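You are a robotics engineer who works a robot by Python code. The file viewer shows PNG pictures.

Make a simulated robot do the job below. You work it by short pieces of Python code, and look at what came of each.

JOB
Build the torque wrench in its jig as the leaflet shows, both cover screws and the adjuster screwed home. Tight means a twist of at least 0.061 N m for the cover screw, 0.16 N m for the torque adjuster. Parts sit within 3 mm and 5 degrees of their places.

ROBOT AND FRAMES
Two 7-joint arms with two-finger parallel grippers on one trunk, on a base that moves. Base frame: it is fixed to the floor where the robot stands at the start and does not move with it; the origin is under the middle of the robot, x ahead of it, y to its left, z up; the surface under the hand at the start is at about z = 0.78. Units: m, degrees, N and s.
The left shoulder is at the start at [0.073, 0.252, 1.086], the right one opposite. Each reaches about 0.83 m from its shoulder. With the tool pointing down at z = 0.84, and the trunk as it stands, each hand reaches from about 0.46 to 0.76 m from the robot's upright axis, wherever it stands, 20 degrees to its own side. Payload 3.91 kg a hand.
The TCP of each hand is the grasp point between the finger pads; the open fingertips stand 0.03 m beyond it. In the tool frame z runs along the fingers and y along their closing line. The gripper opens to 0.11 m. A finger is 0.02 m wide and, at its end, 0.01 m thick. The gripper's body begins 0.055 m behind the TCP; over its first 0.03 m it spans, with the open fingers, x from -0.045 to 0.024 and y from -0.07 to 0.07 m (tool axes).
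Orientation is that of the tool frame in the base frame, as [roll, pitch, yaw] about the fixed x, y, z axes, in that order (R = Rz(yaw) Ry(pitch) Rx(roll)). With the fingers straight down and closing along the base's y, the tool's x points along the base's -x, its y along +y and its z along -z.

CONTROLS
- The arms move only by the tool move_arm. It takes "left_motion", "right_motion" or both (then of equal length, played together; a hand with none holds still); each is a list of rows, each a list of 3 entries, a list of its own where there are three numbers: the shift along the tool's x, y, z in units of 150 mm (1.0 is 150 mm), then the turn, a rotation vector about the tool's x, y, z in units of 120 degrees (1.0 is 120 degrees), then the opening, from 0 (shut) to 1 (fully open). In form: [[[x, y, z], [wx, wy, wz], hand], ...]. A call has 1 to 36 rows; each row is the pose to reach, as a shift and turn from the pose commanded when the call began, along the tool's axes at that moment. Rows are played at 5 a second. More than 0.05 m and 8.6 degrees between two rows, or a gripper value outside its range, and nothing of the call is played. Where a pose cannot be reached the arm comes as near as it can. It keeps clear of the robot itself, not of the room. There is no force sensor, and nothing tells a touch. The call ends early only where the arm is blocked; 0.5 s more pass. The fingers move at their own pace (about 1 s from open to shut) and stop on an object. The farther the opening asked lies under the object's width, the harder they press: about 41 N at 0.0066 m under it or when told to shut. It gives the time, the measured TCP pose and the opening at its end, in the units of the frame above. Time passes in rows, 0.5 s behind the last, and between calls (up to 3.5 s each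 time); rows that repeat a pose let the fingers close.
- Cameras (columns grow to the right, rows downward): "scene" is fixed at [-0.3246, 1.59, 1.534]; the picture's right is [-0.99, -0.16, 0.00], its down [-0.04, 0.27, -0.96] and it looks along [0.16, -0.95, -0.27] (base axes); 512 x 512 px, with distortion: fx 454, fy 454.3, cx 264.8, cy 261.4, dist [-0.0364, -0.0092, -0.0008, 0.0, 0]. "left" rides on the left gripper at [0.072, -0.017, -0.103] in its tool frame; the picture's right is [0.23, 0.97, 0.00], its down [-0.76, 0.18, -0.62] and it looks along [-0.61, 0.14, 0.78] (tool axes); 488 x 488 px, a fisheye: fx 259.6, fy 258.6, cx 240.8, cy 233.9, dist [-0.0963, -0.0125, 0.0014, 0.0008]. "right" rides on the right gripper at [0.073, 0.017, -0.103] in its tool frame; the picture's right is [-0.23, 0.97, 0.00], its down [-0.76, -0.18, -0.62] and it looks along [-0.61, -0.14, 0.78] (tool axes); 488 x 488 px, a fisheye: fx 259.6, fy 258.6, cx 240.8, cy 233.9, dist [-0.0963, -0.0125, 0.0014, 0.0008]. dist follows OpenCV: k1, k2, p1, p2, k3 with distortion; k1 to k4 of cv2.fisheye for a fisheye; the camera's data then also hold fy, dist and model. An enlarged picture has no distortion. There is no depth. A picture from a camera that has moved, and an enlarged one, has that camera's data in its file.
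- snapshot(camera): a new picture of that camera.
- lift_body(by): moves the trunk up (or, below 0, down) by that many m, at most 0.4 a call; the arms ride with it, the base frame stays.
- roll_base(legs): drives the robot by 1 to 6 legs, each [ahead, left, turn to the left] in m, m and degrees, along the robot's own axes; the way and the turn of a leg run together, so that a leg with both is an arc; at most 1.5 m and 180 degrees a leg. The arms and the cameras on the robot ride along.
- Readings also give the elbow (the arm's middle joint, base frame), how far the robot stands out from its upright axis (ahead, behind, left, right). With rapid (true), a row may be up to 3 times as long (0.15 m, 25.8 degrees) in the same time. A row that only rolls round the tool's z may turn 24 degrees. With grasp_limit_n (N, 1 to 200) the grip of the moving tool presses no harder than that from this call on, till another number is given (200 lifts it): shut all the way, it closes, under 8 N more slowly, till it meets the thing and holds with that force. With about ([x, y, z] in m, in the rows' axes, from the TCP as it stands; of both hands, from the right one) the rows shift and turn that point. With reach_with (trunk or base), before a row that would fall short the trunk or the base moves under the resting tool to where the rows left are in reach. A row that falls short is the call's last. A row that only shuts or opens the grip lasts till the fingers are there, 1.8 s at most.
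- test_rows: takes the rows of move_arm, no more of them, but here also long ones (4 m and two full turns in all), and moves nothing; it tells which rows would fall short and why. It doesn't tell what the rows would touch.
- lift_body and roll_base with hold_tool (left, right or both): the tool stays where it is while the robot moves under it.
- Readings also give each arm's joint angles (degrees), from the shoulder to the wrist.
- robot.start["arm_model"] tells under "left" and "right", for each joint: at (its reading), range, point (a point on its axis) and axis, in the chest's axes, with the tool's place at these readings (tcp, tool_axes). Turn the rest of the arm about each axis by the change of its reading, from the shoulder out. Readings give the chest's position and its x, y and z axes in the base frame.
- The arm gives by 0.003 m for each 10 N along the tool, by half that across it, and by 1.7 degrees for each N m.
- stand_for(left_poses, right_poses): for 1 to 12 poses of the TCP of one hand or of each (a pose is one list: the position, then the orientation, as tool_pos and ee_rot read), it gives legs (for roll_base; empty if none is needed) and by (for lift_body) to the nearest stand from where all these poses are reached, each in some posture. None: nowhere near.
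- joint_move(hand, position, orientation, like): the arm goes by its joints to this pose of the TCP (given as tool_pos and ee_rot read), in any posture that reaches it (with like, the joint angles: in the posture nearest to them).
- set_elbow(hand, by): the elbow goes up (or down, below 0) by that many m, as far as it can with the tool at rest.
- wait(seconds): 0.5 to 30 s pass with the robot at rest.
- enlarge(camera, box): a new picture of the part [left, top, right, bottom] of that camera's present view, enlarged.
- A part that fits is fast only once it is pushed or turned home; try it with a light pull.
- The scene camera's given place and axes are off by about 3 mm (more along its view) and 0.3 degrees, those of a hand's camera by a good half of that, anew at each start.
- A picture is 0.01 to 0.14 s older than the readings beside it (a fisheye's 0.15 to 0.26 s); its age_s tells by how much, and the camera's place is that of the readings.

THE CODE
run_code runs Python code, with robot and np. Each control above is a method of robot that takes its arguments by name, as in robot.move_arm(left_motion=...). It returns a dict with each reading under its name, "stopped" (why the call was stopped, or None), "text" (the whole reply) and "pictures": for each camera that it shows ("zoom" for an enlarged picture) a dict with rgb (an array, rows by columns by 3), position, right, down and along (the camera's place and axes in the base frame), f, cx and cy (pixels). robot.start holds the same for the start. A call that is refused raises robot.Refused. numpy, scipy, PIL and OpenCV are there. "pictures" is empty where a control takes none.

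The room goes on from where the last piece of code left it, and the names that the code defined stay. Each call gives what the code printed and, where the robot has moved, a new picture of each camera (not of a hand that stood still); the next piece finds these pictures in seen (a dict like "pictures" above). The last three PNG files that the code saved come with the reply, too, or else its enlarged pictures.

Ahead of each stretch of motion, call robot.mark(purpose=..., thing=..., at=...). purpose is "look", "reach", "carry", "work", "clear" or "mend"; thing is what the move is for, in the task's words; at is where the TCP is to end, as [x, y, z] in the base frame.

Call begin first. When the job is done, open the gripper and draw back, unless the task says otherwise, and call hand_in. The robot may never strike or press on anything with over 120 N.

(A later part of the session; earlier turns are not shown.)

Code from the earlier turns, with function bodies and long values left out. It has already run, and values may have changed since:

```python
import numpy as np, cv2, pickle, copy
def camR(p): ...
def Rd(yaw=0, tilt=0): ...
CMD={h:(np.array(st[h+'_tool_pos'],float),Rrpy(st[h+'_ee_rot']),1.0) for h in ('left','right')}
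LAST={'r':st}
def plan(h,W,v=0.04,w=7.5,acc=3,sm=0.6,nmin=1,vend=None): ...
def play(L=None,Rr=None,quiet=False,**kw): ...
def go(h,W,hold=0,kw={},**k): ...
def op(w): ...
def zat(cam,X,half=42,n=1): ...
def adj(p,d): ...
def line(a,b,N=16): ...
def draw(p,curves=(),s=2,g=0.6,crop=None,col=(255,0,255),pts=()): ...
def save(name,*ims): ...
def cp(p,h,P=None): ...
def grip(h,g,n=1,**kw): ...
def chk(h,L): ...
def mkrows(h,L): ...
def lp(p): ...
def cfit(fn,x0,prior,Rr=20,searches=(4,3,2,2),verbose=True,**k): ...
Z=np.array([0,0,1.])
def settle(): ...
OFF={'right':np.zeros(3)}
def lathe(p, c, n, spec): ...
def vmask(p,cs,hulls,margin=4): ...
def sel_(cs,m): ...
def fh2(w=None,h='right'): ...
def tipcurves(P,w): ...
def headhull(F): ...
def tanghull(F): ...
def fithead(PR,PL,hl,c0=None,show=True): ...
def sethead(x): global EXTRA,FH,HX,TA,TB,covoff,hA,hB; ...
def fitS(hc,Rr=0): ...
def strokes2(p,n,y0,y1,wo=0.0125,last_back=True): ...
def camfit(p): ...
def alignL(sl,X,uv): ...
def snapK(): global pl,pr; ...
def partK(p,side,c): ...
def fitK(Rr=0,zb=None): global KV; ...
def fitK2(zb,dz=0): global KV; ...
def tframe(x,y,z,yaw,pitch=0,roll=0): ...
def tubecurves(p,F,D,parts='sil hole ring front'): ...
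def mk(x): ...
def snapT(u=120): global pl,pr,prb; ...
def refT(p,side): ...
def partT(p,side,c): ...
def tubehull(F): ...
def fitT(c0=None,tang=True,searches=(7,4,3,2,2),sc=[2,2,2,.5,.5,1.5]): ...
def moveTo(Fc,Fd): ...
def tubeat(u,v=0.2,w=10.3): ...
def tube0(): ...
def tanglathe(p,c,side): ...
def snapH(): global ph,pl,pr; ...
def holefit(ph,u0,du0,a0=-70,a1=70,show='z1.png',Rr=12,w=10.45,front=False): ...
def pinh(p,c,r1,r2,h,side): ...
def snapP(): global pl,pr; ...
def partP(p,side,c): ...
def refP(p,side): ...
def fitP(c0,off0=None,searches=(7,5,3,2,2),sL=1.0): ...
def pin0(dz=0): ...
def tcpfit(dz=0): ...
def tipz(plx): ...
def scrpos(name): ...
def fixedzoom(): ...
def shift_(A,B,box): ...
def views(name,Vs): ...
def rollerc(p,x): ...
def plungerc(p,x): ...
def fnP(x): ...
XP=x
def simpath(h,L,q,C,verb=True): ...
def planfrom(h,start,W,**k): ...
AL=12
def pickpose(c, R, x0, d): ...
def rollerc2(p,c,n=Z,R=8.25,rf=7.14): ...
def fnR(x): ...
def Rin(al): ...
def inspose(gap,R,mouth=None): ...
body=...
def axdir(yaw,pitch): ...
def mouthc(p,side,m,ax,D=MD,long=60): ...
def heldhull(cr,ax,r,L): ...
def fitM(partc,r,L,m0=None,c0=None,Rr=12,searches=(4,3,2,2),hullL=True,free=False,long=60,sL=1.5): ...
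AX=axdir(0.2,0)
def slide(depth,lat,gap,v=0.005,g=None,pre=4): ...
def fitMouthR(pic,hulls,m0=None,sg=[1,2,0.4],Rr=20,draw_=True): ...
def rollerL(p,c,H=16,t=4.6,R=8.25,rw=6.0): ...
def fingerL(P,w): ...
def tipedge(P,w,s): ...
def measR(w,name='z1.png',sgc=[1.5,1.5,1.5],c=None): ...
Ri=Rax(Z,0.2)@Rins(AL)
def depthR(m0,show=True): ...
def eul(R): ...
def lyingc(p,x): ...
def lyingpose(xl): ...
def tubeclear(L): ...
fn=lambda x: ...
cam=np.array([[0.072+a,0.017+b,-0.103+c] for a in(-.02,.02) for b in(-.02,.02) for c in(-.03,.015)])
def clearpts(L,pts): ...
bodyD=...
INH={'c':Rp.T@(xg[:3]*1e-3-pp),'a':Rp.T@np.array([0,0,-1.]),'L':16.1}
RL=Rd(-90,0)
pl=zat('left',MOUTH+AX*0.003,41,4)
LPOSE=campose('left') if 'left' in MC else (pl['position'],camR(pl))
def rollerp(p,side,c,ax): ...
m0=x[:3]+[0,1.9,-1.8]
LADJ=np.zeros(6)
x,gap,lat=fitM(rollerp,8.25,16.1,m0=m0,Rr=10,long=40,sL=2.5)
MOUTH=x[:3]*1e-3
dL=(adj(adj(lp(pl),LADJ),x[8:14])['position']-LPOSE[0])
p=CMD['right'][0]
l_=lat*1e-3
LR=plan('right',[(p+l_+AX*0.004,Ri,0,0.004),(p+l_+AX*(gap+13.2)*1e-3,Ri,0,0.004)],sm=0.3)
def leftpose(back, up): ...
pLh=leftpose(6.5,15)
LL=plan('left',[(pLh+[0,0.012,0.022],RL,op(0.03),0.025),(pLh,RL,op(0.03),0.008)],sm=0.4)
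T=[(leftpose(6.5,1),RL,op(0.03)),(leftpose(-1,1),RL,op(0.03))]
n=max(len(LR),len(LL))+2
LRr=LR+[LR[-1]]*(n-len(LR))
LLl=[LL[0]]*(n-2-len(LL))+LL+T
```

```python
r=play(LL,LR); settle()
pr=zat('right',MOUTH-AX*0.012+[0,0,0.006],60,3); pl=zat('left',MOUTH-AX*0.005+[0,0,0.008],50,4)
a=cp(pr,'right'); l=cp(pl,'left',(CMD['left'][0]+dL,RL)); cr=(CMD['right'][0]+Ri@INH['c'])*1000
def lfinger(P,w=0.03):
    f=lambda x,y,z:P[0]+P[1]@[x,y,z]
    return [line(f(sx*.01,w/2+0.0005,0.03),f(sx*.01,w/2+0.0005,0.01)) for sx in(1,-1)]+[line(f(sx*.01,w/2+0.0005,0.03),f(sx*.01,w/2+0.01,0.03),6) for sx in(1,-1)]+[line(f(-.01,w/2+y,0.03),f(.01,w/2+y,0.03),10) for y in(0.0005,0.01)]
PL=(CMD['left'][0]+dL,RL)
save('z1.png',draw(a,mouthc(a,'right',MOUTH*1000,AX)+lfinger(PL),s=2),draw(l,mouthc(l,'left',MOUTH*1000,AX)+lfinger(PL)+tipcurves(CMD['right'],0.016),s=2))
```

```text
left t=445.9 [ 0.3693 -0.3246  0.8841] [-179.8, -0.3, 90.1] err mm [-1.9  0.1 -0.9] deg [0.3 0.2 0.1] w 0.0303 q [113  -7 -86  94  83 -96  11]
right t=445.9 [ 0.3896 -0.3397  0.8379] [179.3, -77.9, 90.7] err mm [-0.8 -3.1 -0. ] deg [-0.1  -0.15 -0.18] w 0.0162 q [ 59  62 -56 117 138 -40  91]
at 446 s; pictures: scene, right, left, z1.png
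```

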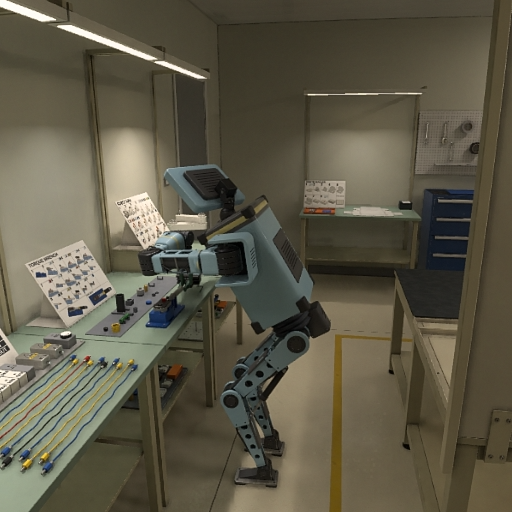

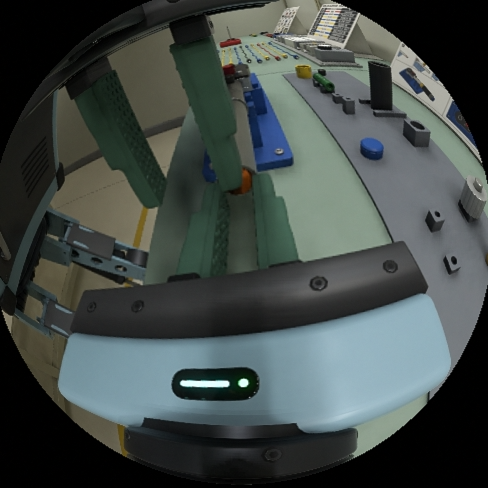

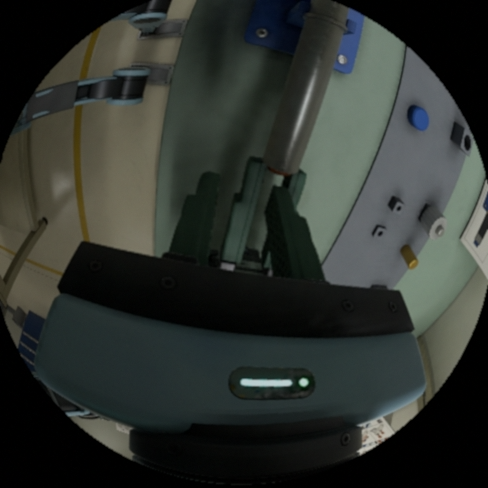

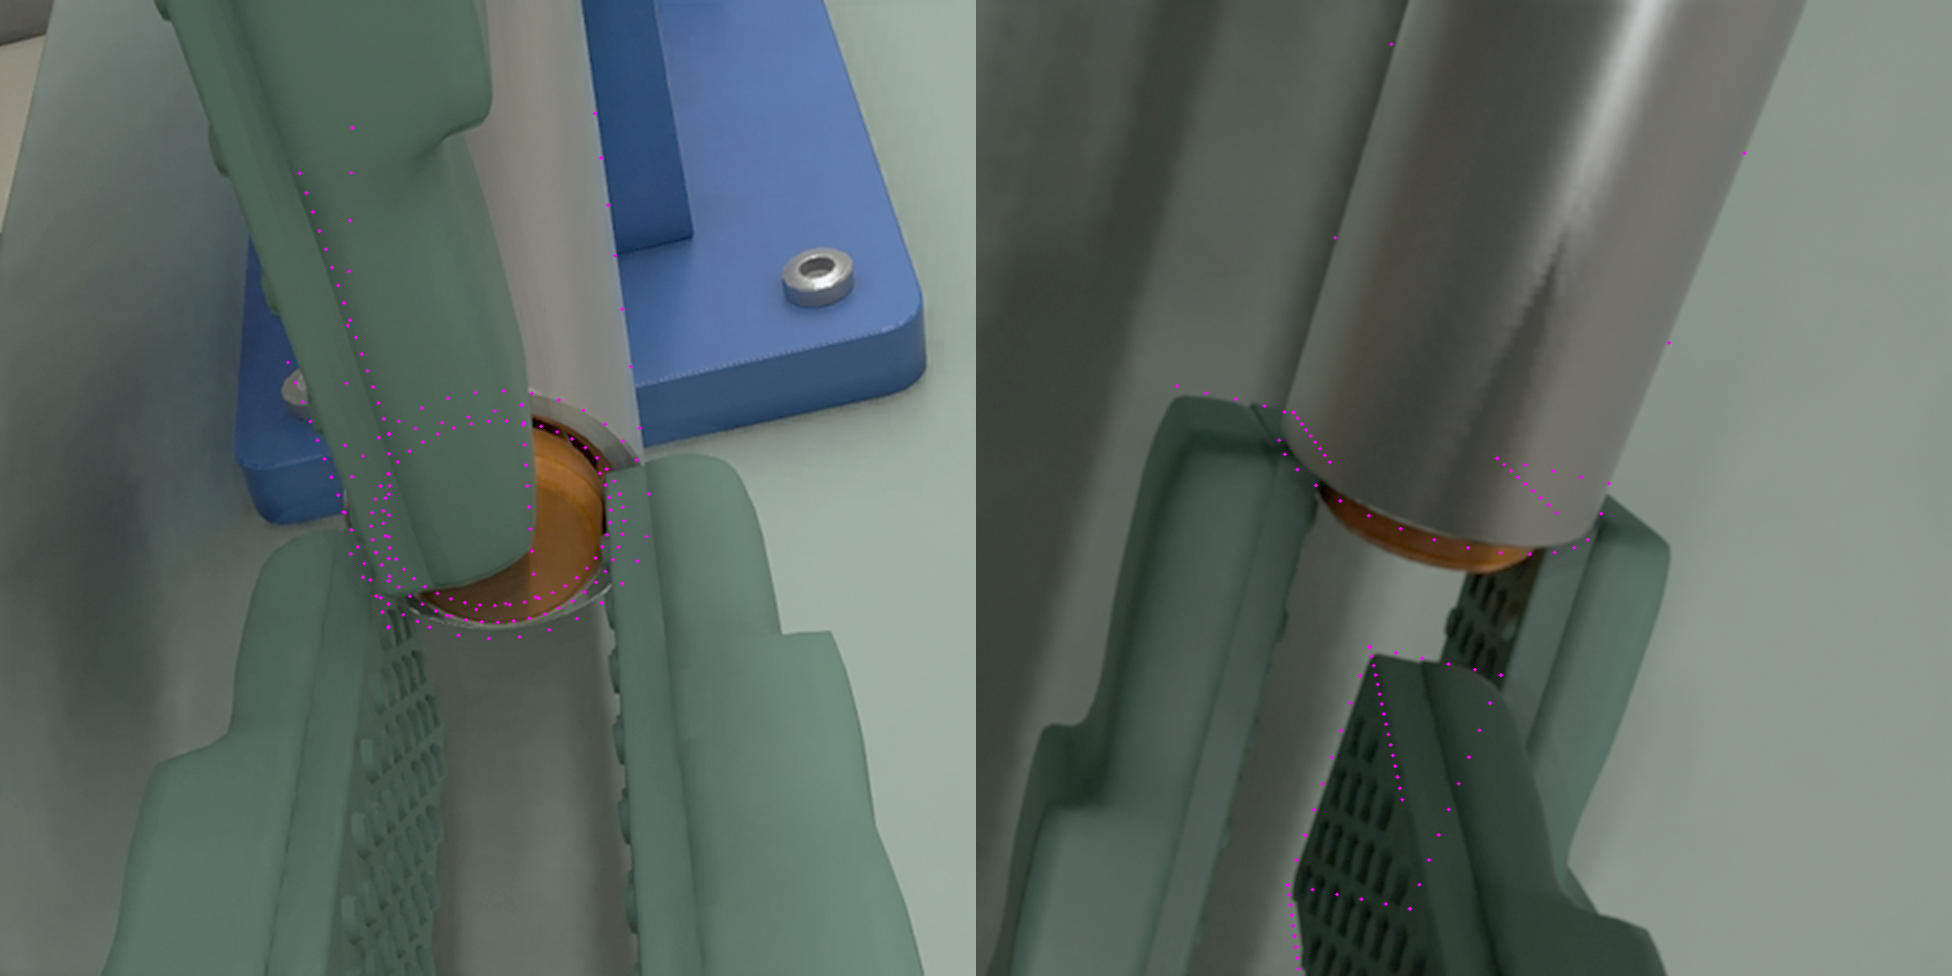

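```python
dL=dL+[-0.0004,0,0]
ex=np.array([0.0006,0,0])
go('left',[(leftpose(6.0,2)+ex,RL,op(0.03),0.005),(leftpose(3.6,1.0)+ex,RL,op(0.03),0.002)],sm=0.2); settle()
def twoviews():
    pr=zat('right',MOUTH-AX*0.012+[0,0,0.004],55,3); pl=zat('left',MOUTH-AX*0.004+[0,0,0.006],41,4)
    a=cp(pr,'right'); l=cp(pl,'left',(CMD['left'][0]+dL,RL)); PL=(CMD['left'][0]+dL,RL)
    save('z1.png',draw(a,lfinger(PL),s=2),draw(l,mouthc(l,'left',MOUTH*1000,AX)+lfinger(PL),s=2)); return a,l
a,l=twoviews()
```

```text
left t=447.9 [ 0.3716 -0.3225  0.8708] [-179.8, -0.3, 90.1] err mm [-0.6 -0.7 -0.2] deg [0.3 0.2 0.1] w 0.0303 q [112  -6 -87  95  82 -95  11]
at 448 s; pictures: scene, left, z1.png
```

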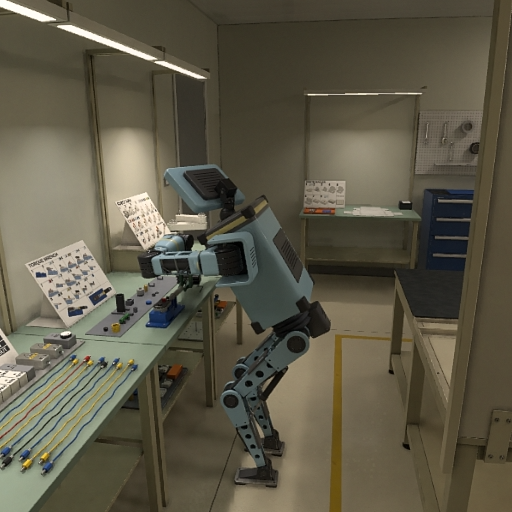

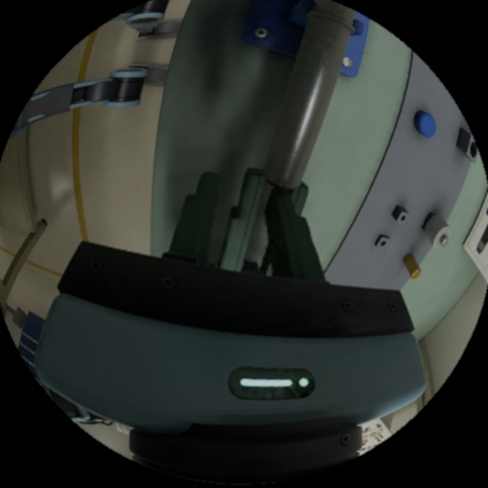

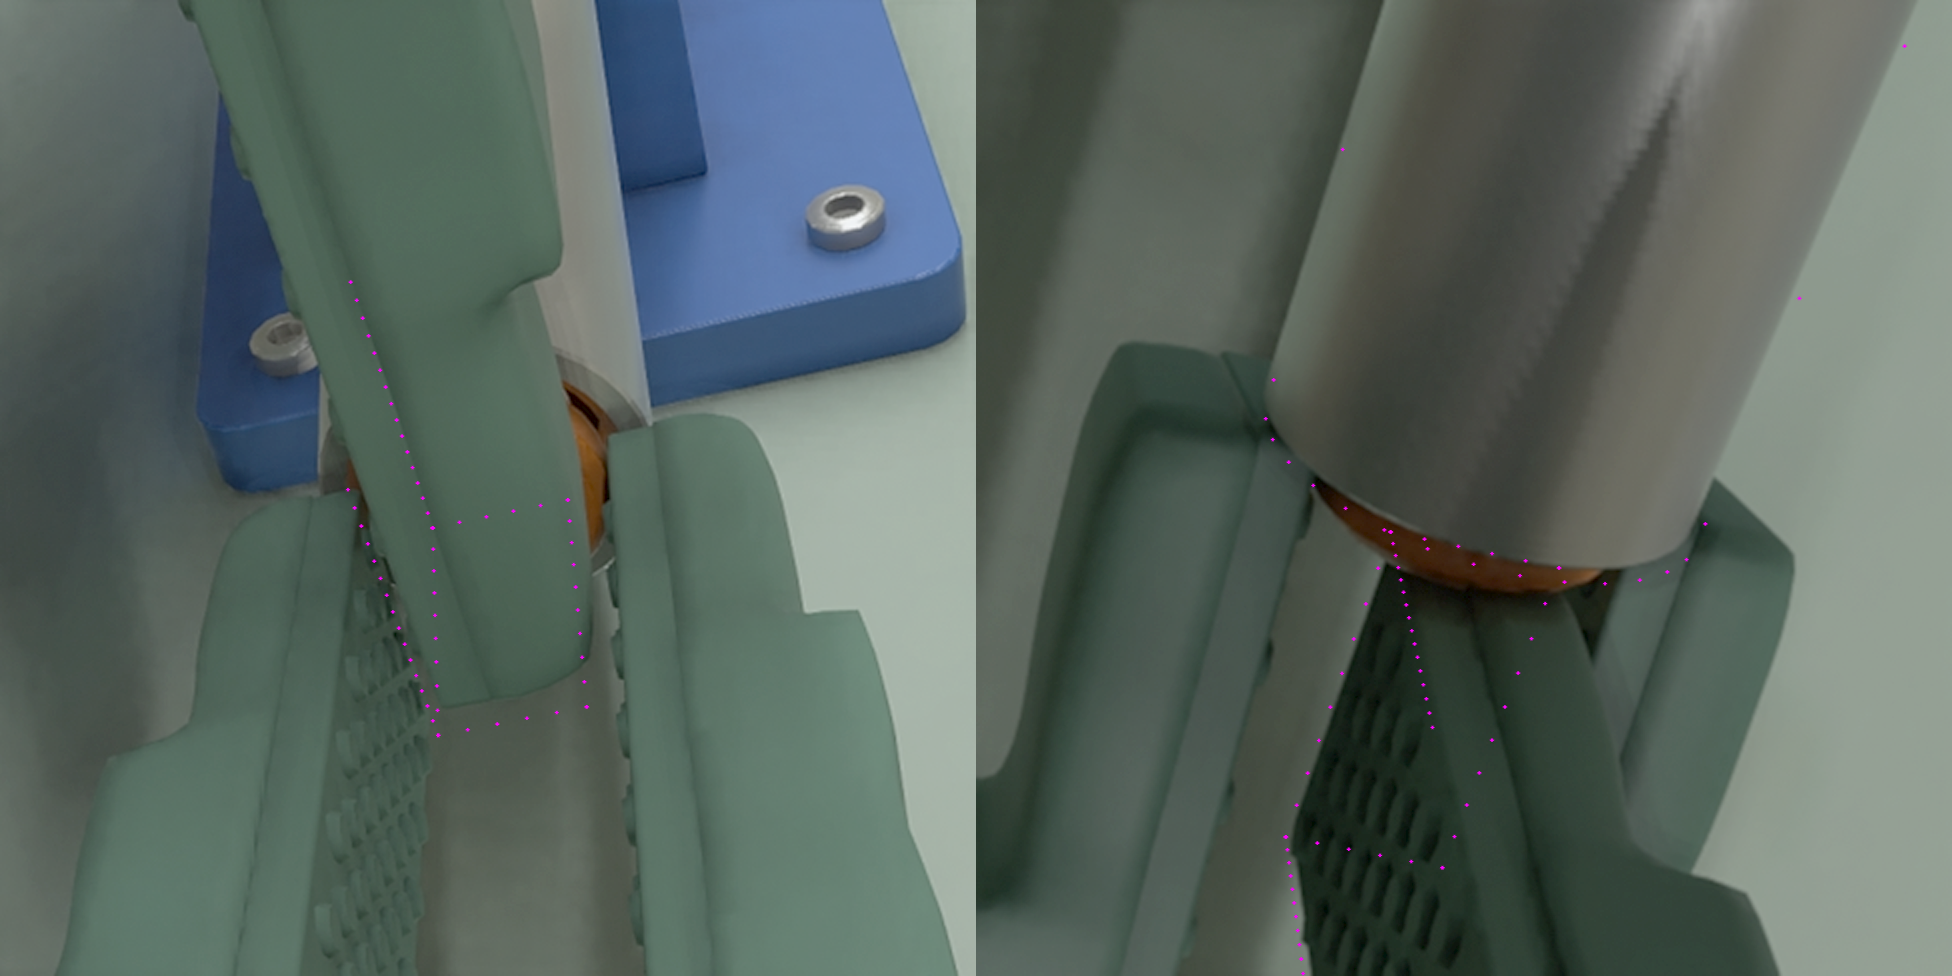

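```python
p=CMD['right'][0].copy(); gL=op(0.03)
robot.mark(purpose='work',thing='orange roller',at=(leftpose(-1,0.7)+ex).tolist())
bs=[3.0,2.6,2.5,2.4,2.0,1.2,0.3,-0.5,-1.0]; gs=[0,0,op(0.014),op(0.02),op(0.021),op(0.021),op(0.021),op(0.021),op(0.021)]
play([(leftpose(b,0.7)+ex,RL,gL) for b in bs],[(p,Ri,g) for g in gs]); settle()
a,l=twoviews()
```

```text
left t=450.4 [ 0.3737 -0.3181  0.8686] [-179.8, -0.2, 90.1] err mm [ 1.5 -0.9 -2.1] deg [0.2 0.2 0.1] w 0.0301 q [112  -5 -87  96  82 -95  11]
right t=450.4 [ 0.3893 -0.3394  0.8378] [179.3, -78.0, 90.5] err mm [-1.1 -2.8 -0.1] deg [ 0.   -0.15 -0.38] w 0.0201 q [ 59  62 -56 117 138 -40  91]
at 451 s; pictures: scene, right, left, z1.png
```

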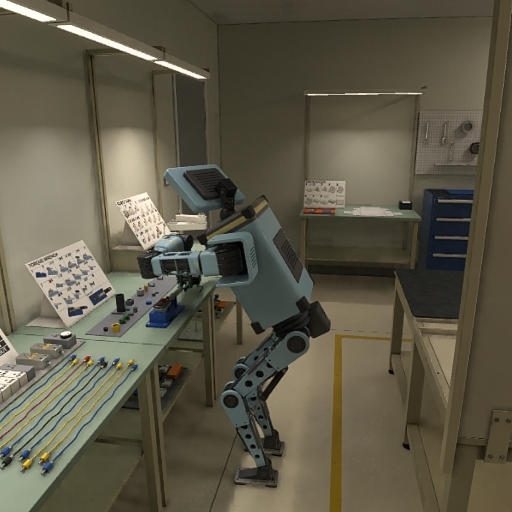

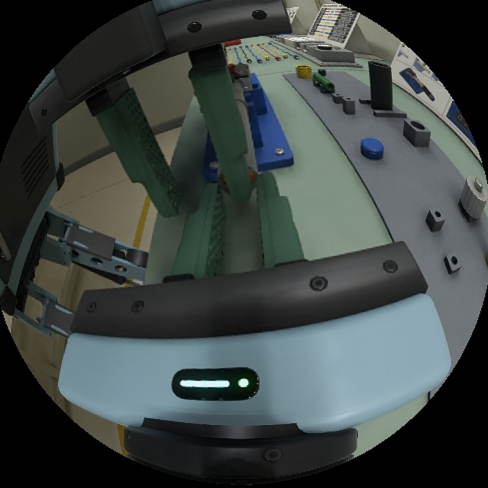

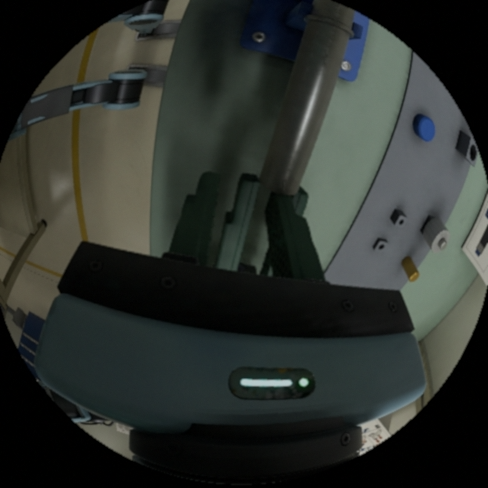

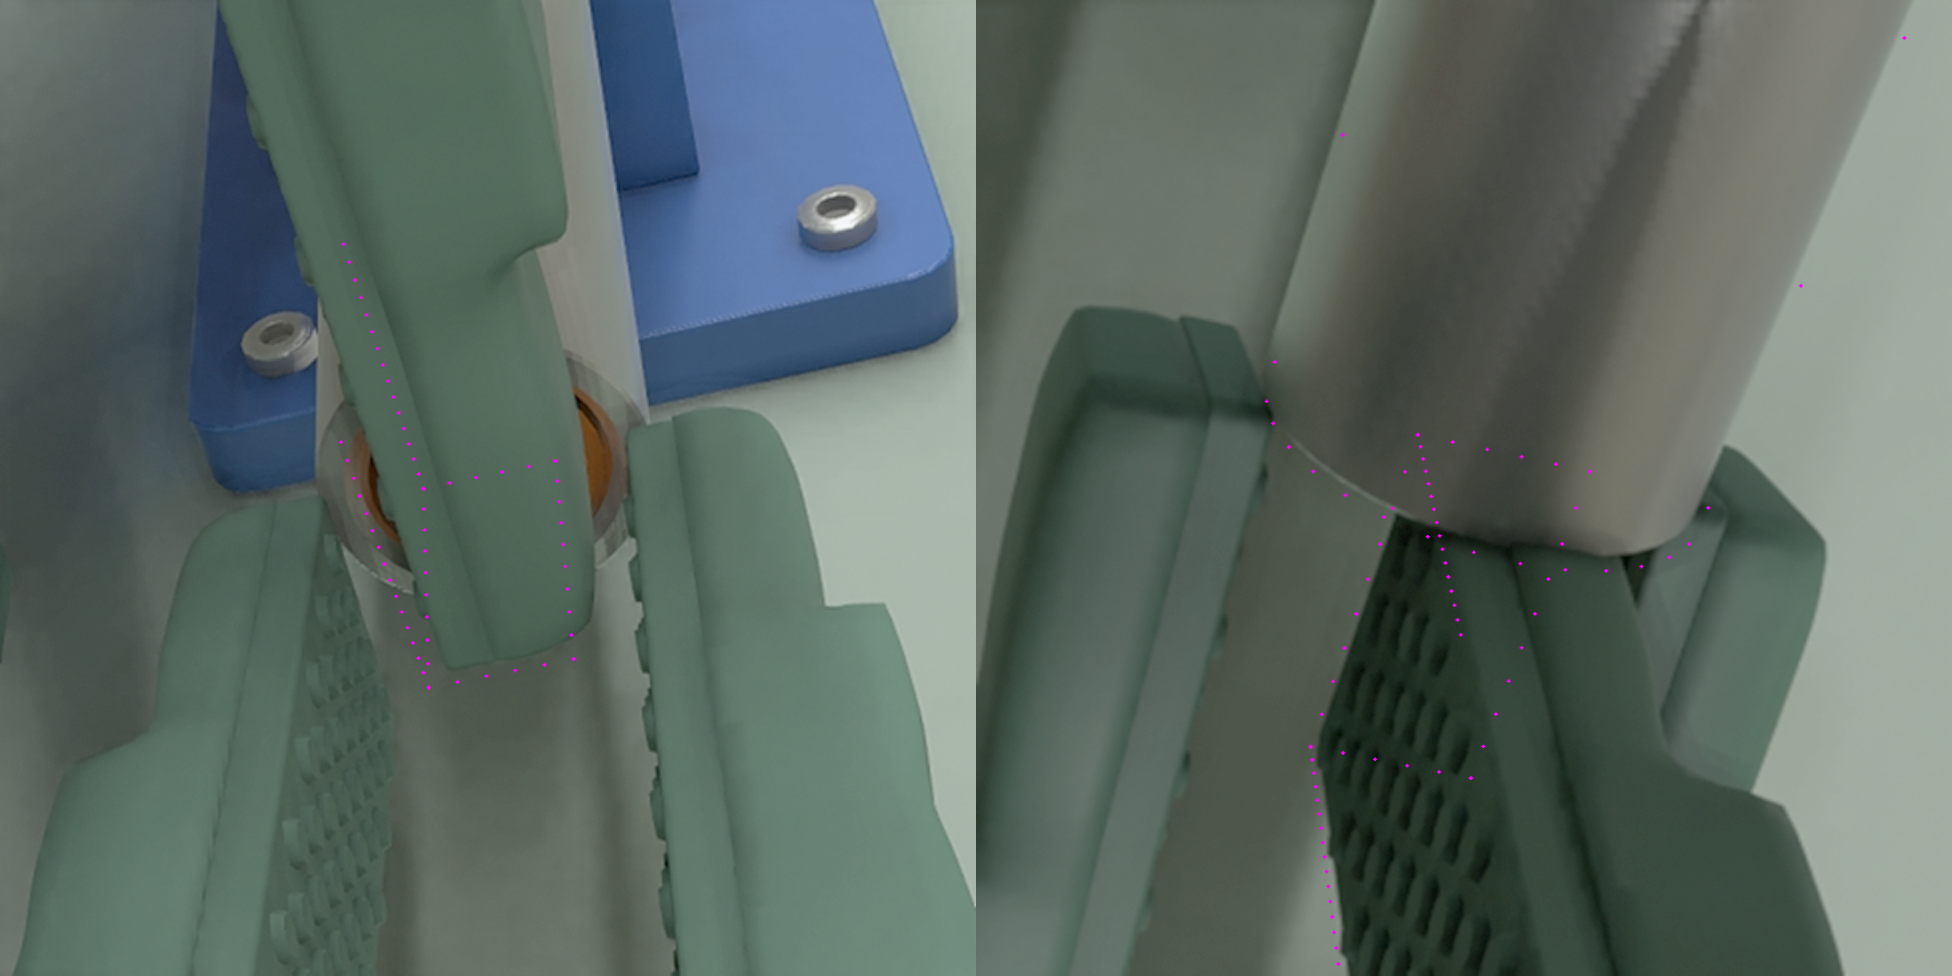

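```python
a_in=a
robot.mark(purpose='clear',thing='orange roller',at=(leftpose(3,3)+ex).tolist())
go('left',[(leftpose(2.6,3.0)+ex,RL,gL,0.003)]); settle()
a,l=twoviews()
save('z2.png',draw(a_in,s=6,crop=(MOUTH,80)),draw(a,s=6,crop=(MOUTH,80)))
```

```text
left t=451.8 [ 0.37   -0.3219  0.8715] [-179.8, -0.3, 90.1] err mm [-2.2 -1.1 -1.5] deg [0.3 0.2 0.1] w 0.0301 q [112  -6 -87  95  82 -95  11]
at 452 s; pictures: scene, left, z1.png, z2.png
```

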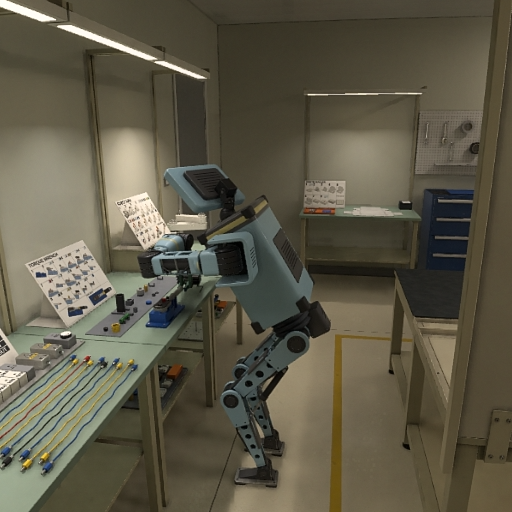

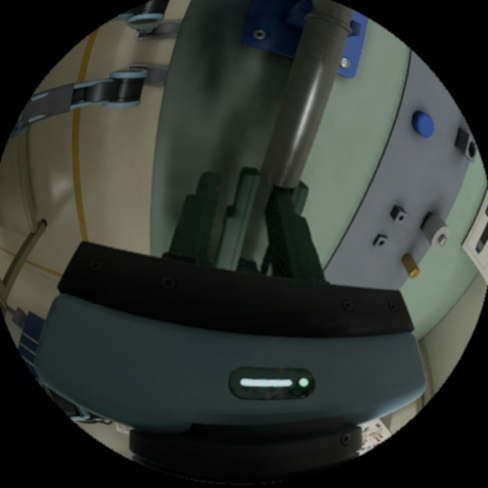

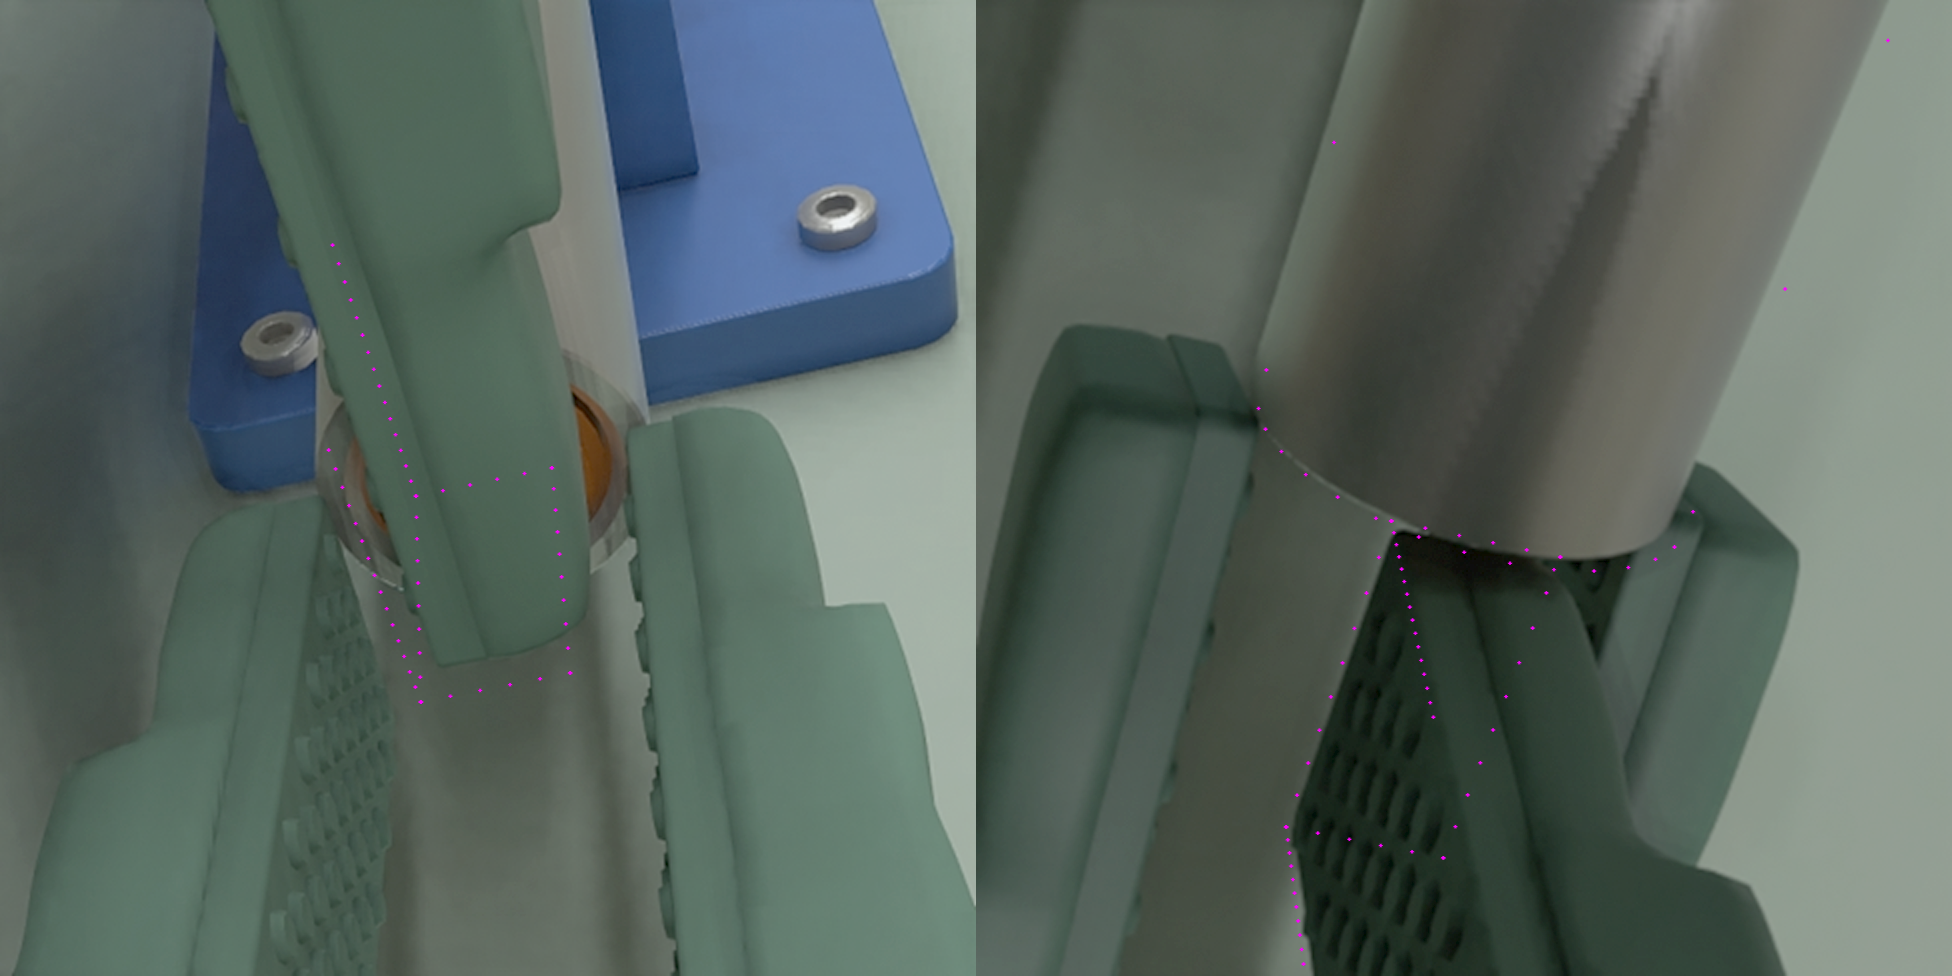

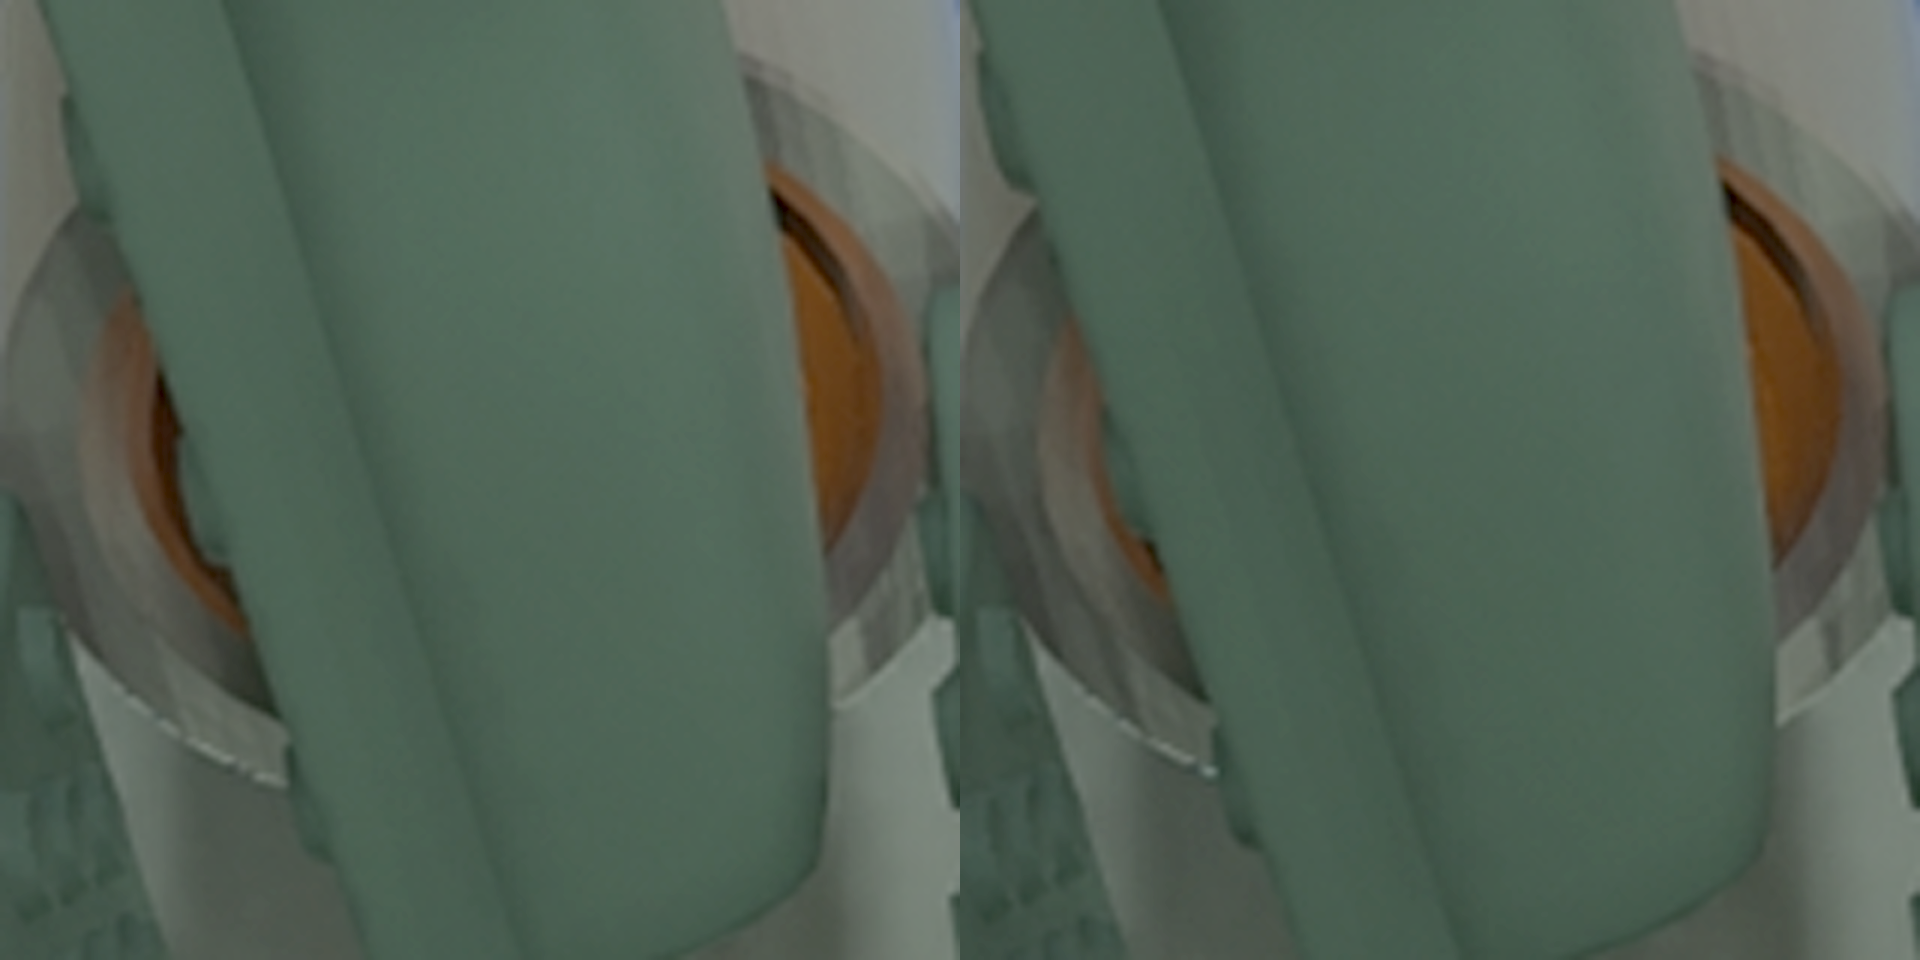

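```python
sync=np.array([-0.0006,-0.0029,0.0002]); CMD['right']=(CMD['right'][0]+sync,)+CMD['right'][1:]; MOUTH=MOUTH+sync; dL=dL+sync
pLo=np.array([0.3708,-0.235,0.925]); pl_=CMD['left'][0]; p=CMD['right'][0]
Rp=Rd(-60,AL); pp=pickpose(XP[:3]*1e-3,Rp,3,8)
LL=plan('left',[(pl_+[0,-0.001,0.022],RL,gL,0.012),(pLo,RL,gL,0.03)],sm=0.4)
W=[(p-AX*0.004,Ri,op(0.022),0.002),(p-AX*0.035+[0.005,0,0.008],Ri,op(0.026),0.015),(pp+[-0.02,0,0.06],Rp,op(0.028)),(pp+[0,0,0.024],Rp,op(0.028),0.02)]
LR=plan('right',W,w=7.5,sm=0.5); print(len(LL),len(LR))
n=len(LR); print(robot.test_rows(left_motion=mkrows('left',LL+[LL[-1]]*(n-len(LL))),right_motion=mkrows('right',LR))['text'])
# clearance between the two hands
camL=cam*[1,-1,1]; fL=np.array([[x,y,z] for x in(-.01,.01) for y in(-.03,-.015,.015,.03) for z in np.linspace(-.05,.03,6)]); wr=np.array([[0.05*np.cos(t),0.05*np.sin(t),z] for t in np.linspace(0,6.28,8) for z in(-.12,-.17,-.22)])
def handclear(LL,LR):
    n=max(len(LL),len(LR)); out=[]
    for i in range(n):
        a=LL[min(i,len(LL)-1)]; b=LR[min(i,len(LR)-1)]
        A=a[0]+np.r_[bodyD,camL,fL,wr]@a[1].T; B=b[0]+np.r_[bodyD,cam,wr]@b[1].T
        out.append(np.linalg.norm(A[:,None]-B[None],axis=2).min())
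    return (np.array(out)*1000).round(0)
print(handclear(LL,LR)); print(clearpts(LR,cam),min((p+body@R.T)[:,2].min() for p,R,g in LR))
```

```text
8 22
every row is in reach
[ 43.  43.  45.  69. 108. 136. 139. 129. 116. 103.  91.  80.  71.  66.  64.  67.  71.  76.  85.  92.  97.  99.]
[120. 121. 123. 131. 144. 153. 154. 155. 156. 159. 162. 166. 168. 169. 170. 170. 171. 171. 169. 167. 167. 167.] 0.8055404749780924
at 452 s; pictures: scene
```

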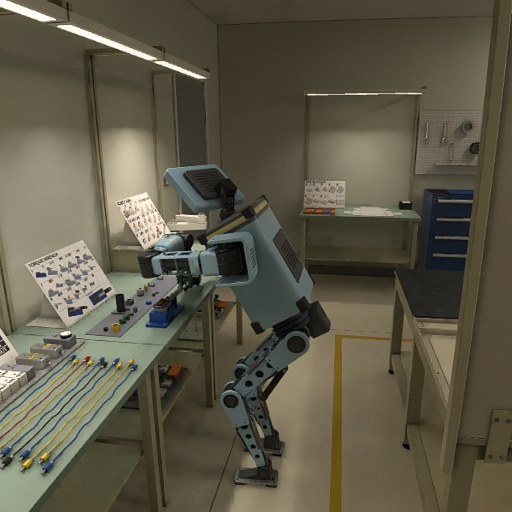

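```python
robot.mark(purpose='reach',thing='gold plunger',at=pp.tolist())
play(LL,LR); settle()
H1=cp(zat('right',XP[:3]*1e-3-[0,0,0.012],48,3),'right')
def plc(p,c,n=Z): return lathe(p,c,n,[('full',0,6.75,32),('sil',2,8.3,30),('near',30.6,8.3,70),('far',1.3,8.2,70)])
fg=[h-OFF['right'] for h in fh2(0.027)]
M=vmask(H1,plc(H1,XP[:3]),fg,12); fn=lambda x:[(H1,sel_(plc(H1,x),M))]; x0=XP[:3].copy()
XP2=cfit(fn,x0,lambda y:(y-x0)/[2,2,0.7],Rr=15,searches=(4,3,2))
V12={'adj':cp(zat('right',[0.605,-0.324,0.805],60,2),'right')}
save('z1.png',draw(H1,fn(XP2)[0][1],s=2),draw(V12['adj'],s=2))
```

```text
left t=457.1 [ 0.3689 -0.2363  0.9249] [-179.8, -0.3, 90.1] err mm [-1.9 -1.3 -0.1] deg [0.3 0.2 0.1] w 0.0301 q [116   8 -82 111  89 -99  13]
right t=457.1 [ 0.6019 -0.3799  0.8604] [-179.9, 12.3, 119.9] err mm [ 1.3  1.2 -1.6] deg [-0.31 -0.07 -0.12] w 0.0267 q [113  27 -85  82  72 -96 115]
shifts [array([-5., 11.])]
fit [ 601.8  -384.77  817.72] 
 sd [0.1  0.27 0.43] medres 0.28
at 458 s; pictures: scene, right, left, z1.png
```

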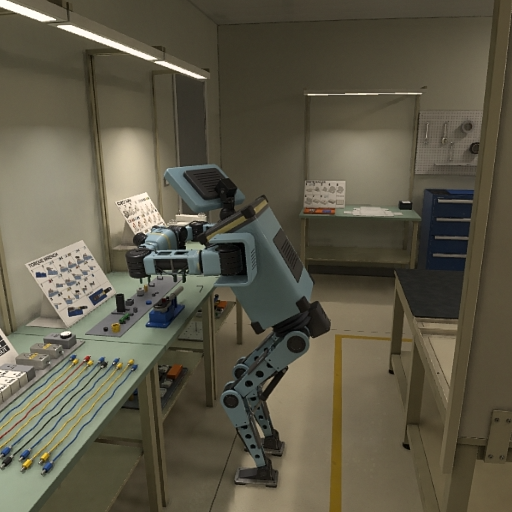

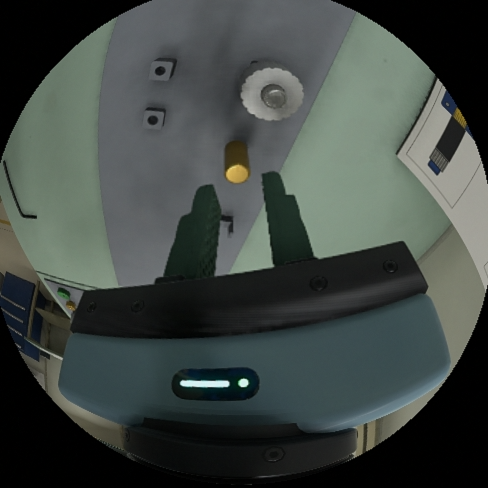

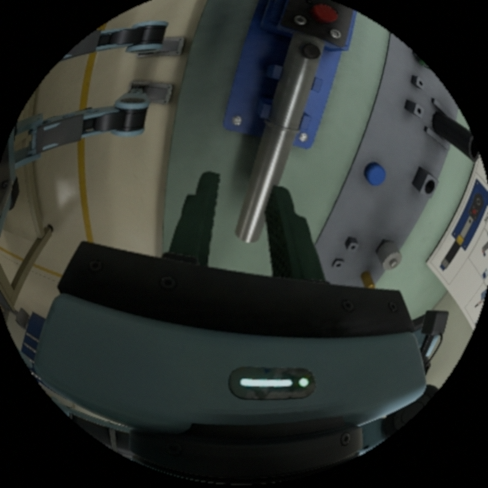

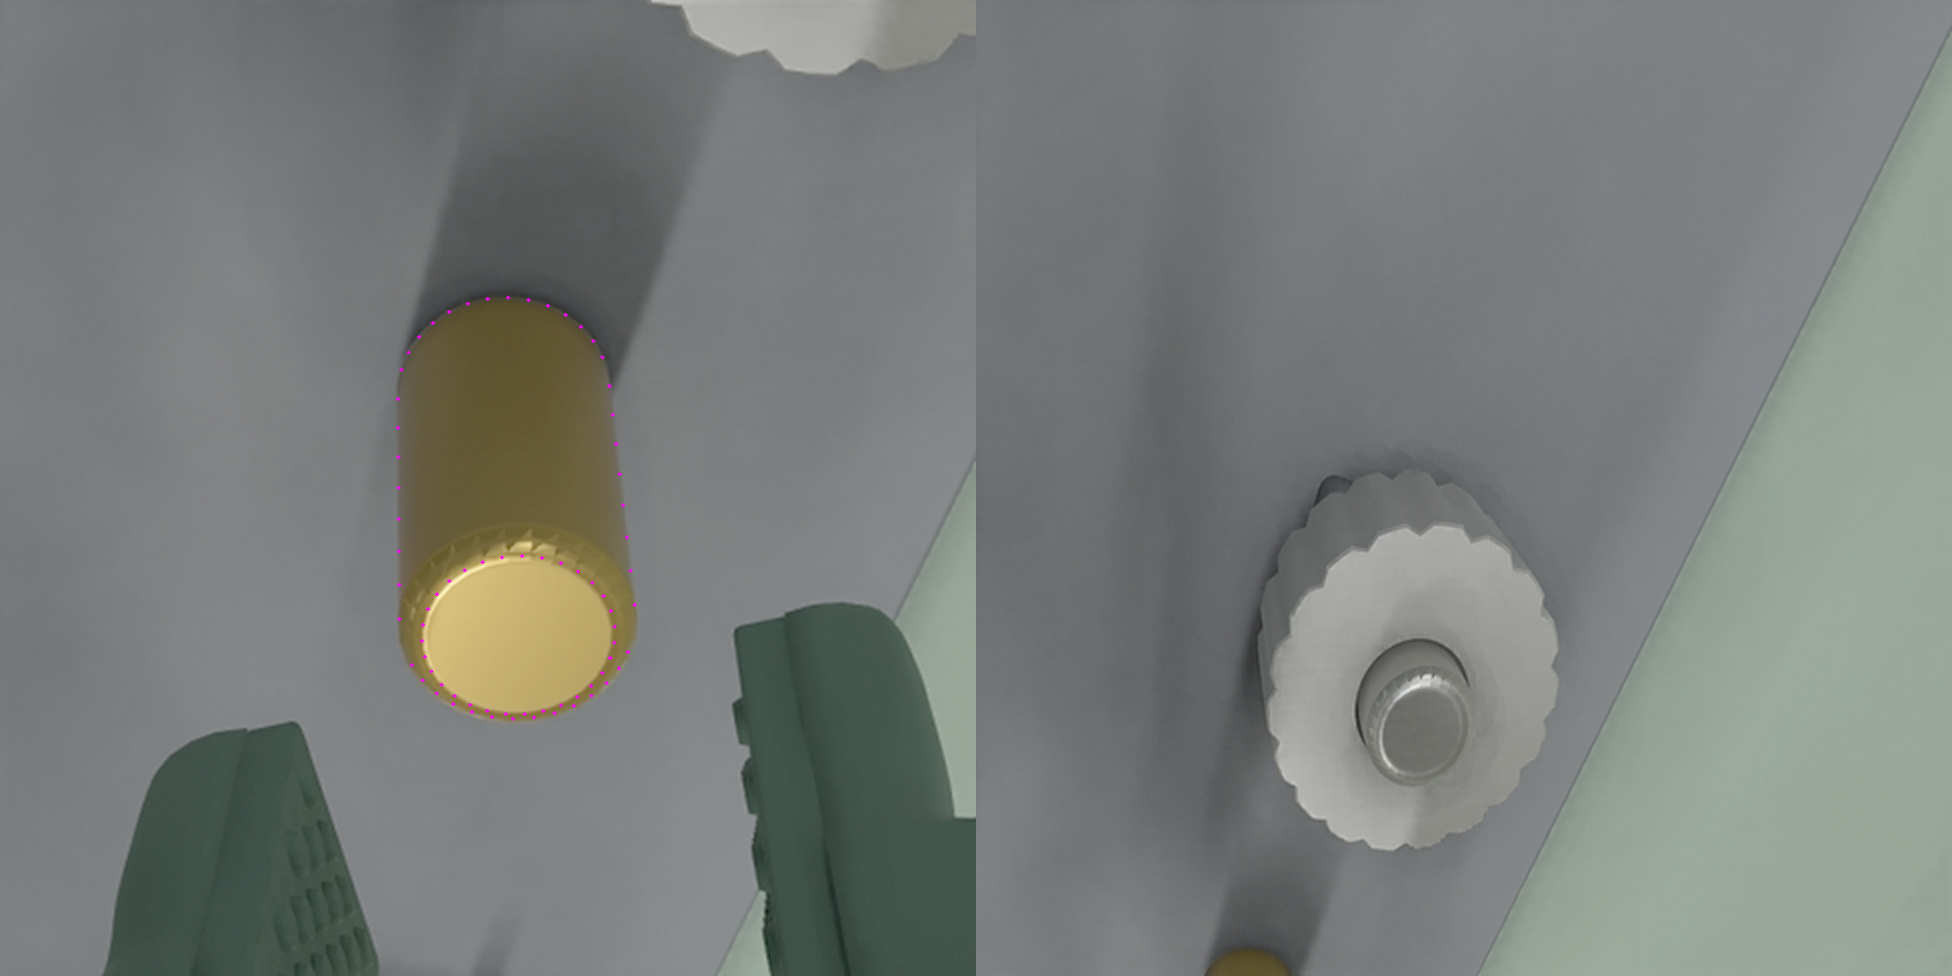

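```python
pp=pickpose(XP2*1e-3-[0,0,0.0005],Rp,4,7)
go('right',[(pp+[0,0,0.010],Rp,op(0.026),0.008),(pp,Rp,op(0.024),0.005)],sm=0.3)
grip('right',0,grasp_limit_n=20); settle()
Hg=cp(zat('right',XP2*1e-3-[0,0,0.012],48,3),'right')
fg=[h-OFF['right'] for h in fh2()]
M=vmask(Hg,plc(Hg,XP2),fg,4); fn=lambda x:[(Hg,sel_(plc(Hg,x),M))]; x0=XP2.copy()
XPg=cfit(fn,x0,lambda y:(y-x0)/[1.5,1.5,1],Rr=10,searches=(4,3,2))
INH={'c':Rp.T@(XPg*1e-3-pp),'a':Rp.T@np.array([0,0,-1.]),'L':32.0}; print(INH)
save('z2.png',draw(Hg,fn(XPg)[0][1],s=2))
assert abs(LAST['r']['right_gripper_width']-0.016)<0.002
pi=inspose(8,Ri)
W=[(pp+[0,0,0.03],Rp,0,0.015),(pi-AX*0.025+[0.012,0,0.01],Ri,0),(pi,Ri,0,0.012)]
L=plan('right',W,w=7.5); print(len(L),chk('right',L),min((p+body@R.T)[:,2].min() for p,R,g in L),handclear([CMD['left']],L).min())
tipz=[(p+R@(INH['c']+INH['a']*0.032)).round(3).tolist() for p,R,g in L[::3]]; print(tipz)
```

```text
right t=459.4 [ 0.6007 -0.3814  0.8405] [180.0, 12.4, 119.9] err mm [0.1 1.4 0.1] deg [-0.35 -0.2  -0.1 ] w 0.0239 q [112  27 -87  82  71 -93 115]
right t=460.2 [ 0.6007 -0.3814  0.8406] [180.0, 12.4, 119.9] err mm [0.1 1.4 0.2] deg [-0.35 -0.2  -0.1 ] w 0.016 q [112  27 -87  82  71 -93 115]
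shifts [array([2., 0.])]
fit [ 602.08 -384.65  817.75] 
 sd [0.09 0.2  0.29] medres 0.04
{'c': array([0.0024, 0.0003, 0.0226]), 'a': array([0.2079, 0.    , 0.9781]), 'L': 32.0}
20 every row is in reach 0.8089183783892503 82.0
[[0.602, -0.385, 0.788], [0.592, -0.382, 0.814], [0.542, -0.366, 0.815], [0.492, -0.352, 0.822], [0.446, -0.343, 0.834], [0.404, -0.34, 0.847], [0.39, -0.319, 0.84]]
at 461 s; pictures: scene, right, z2.png
```

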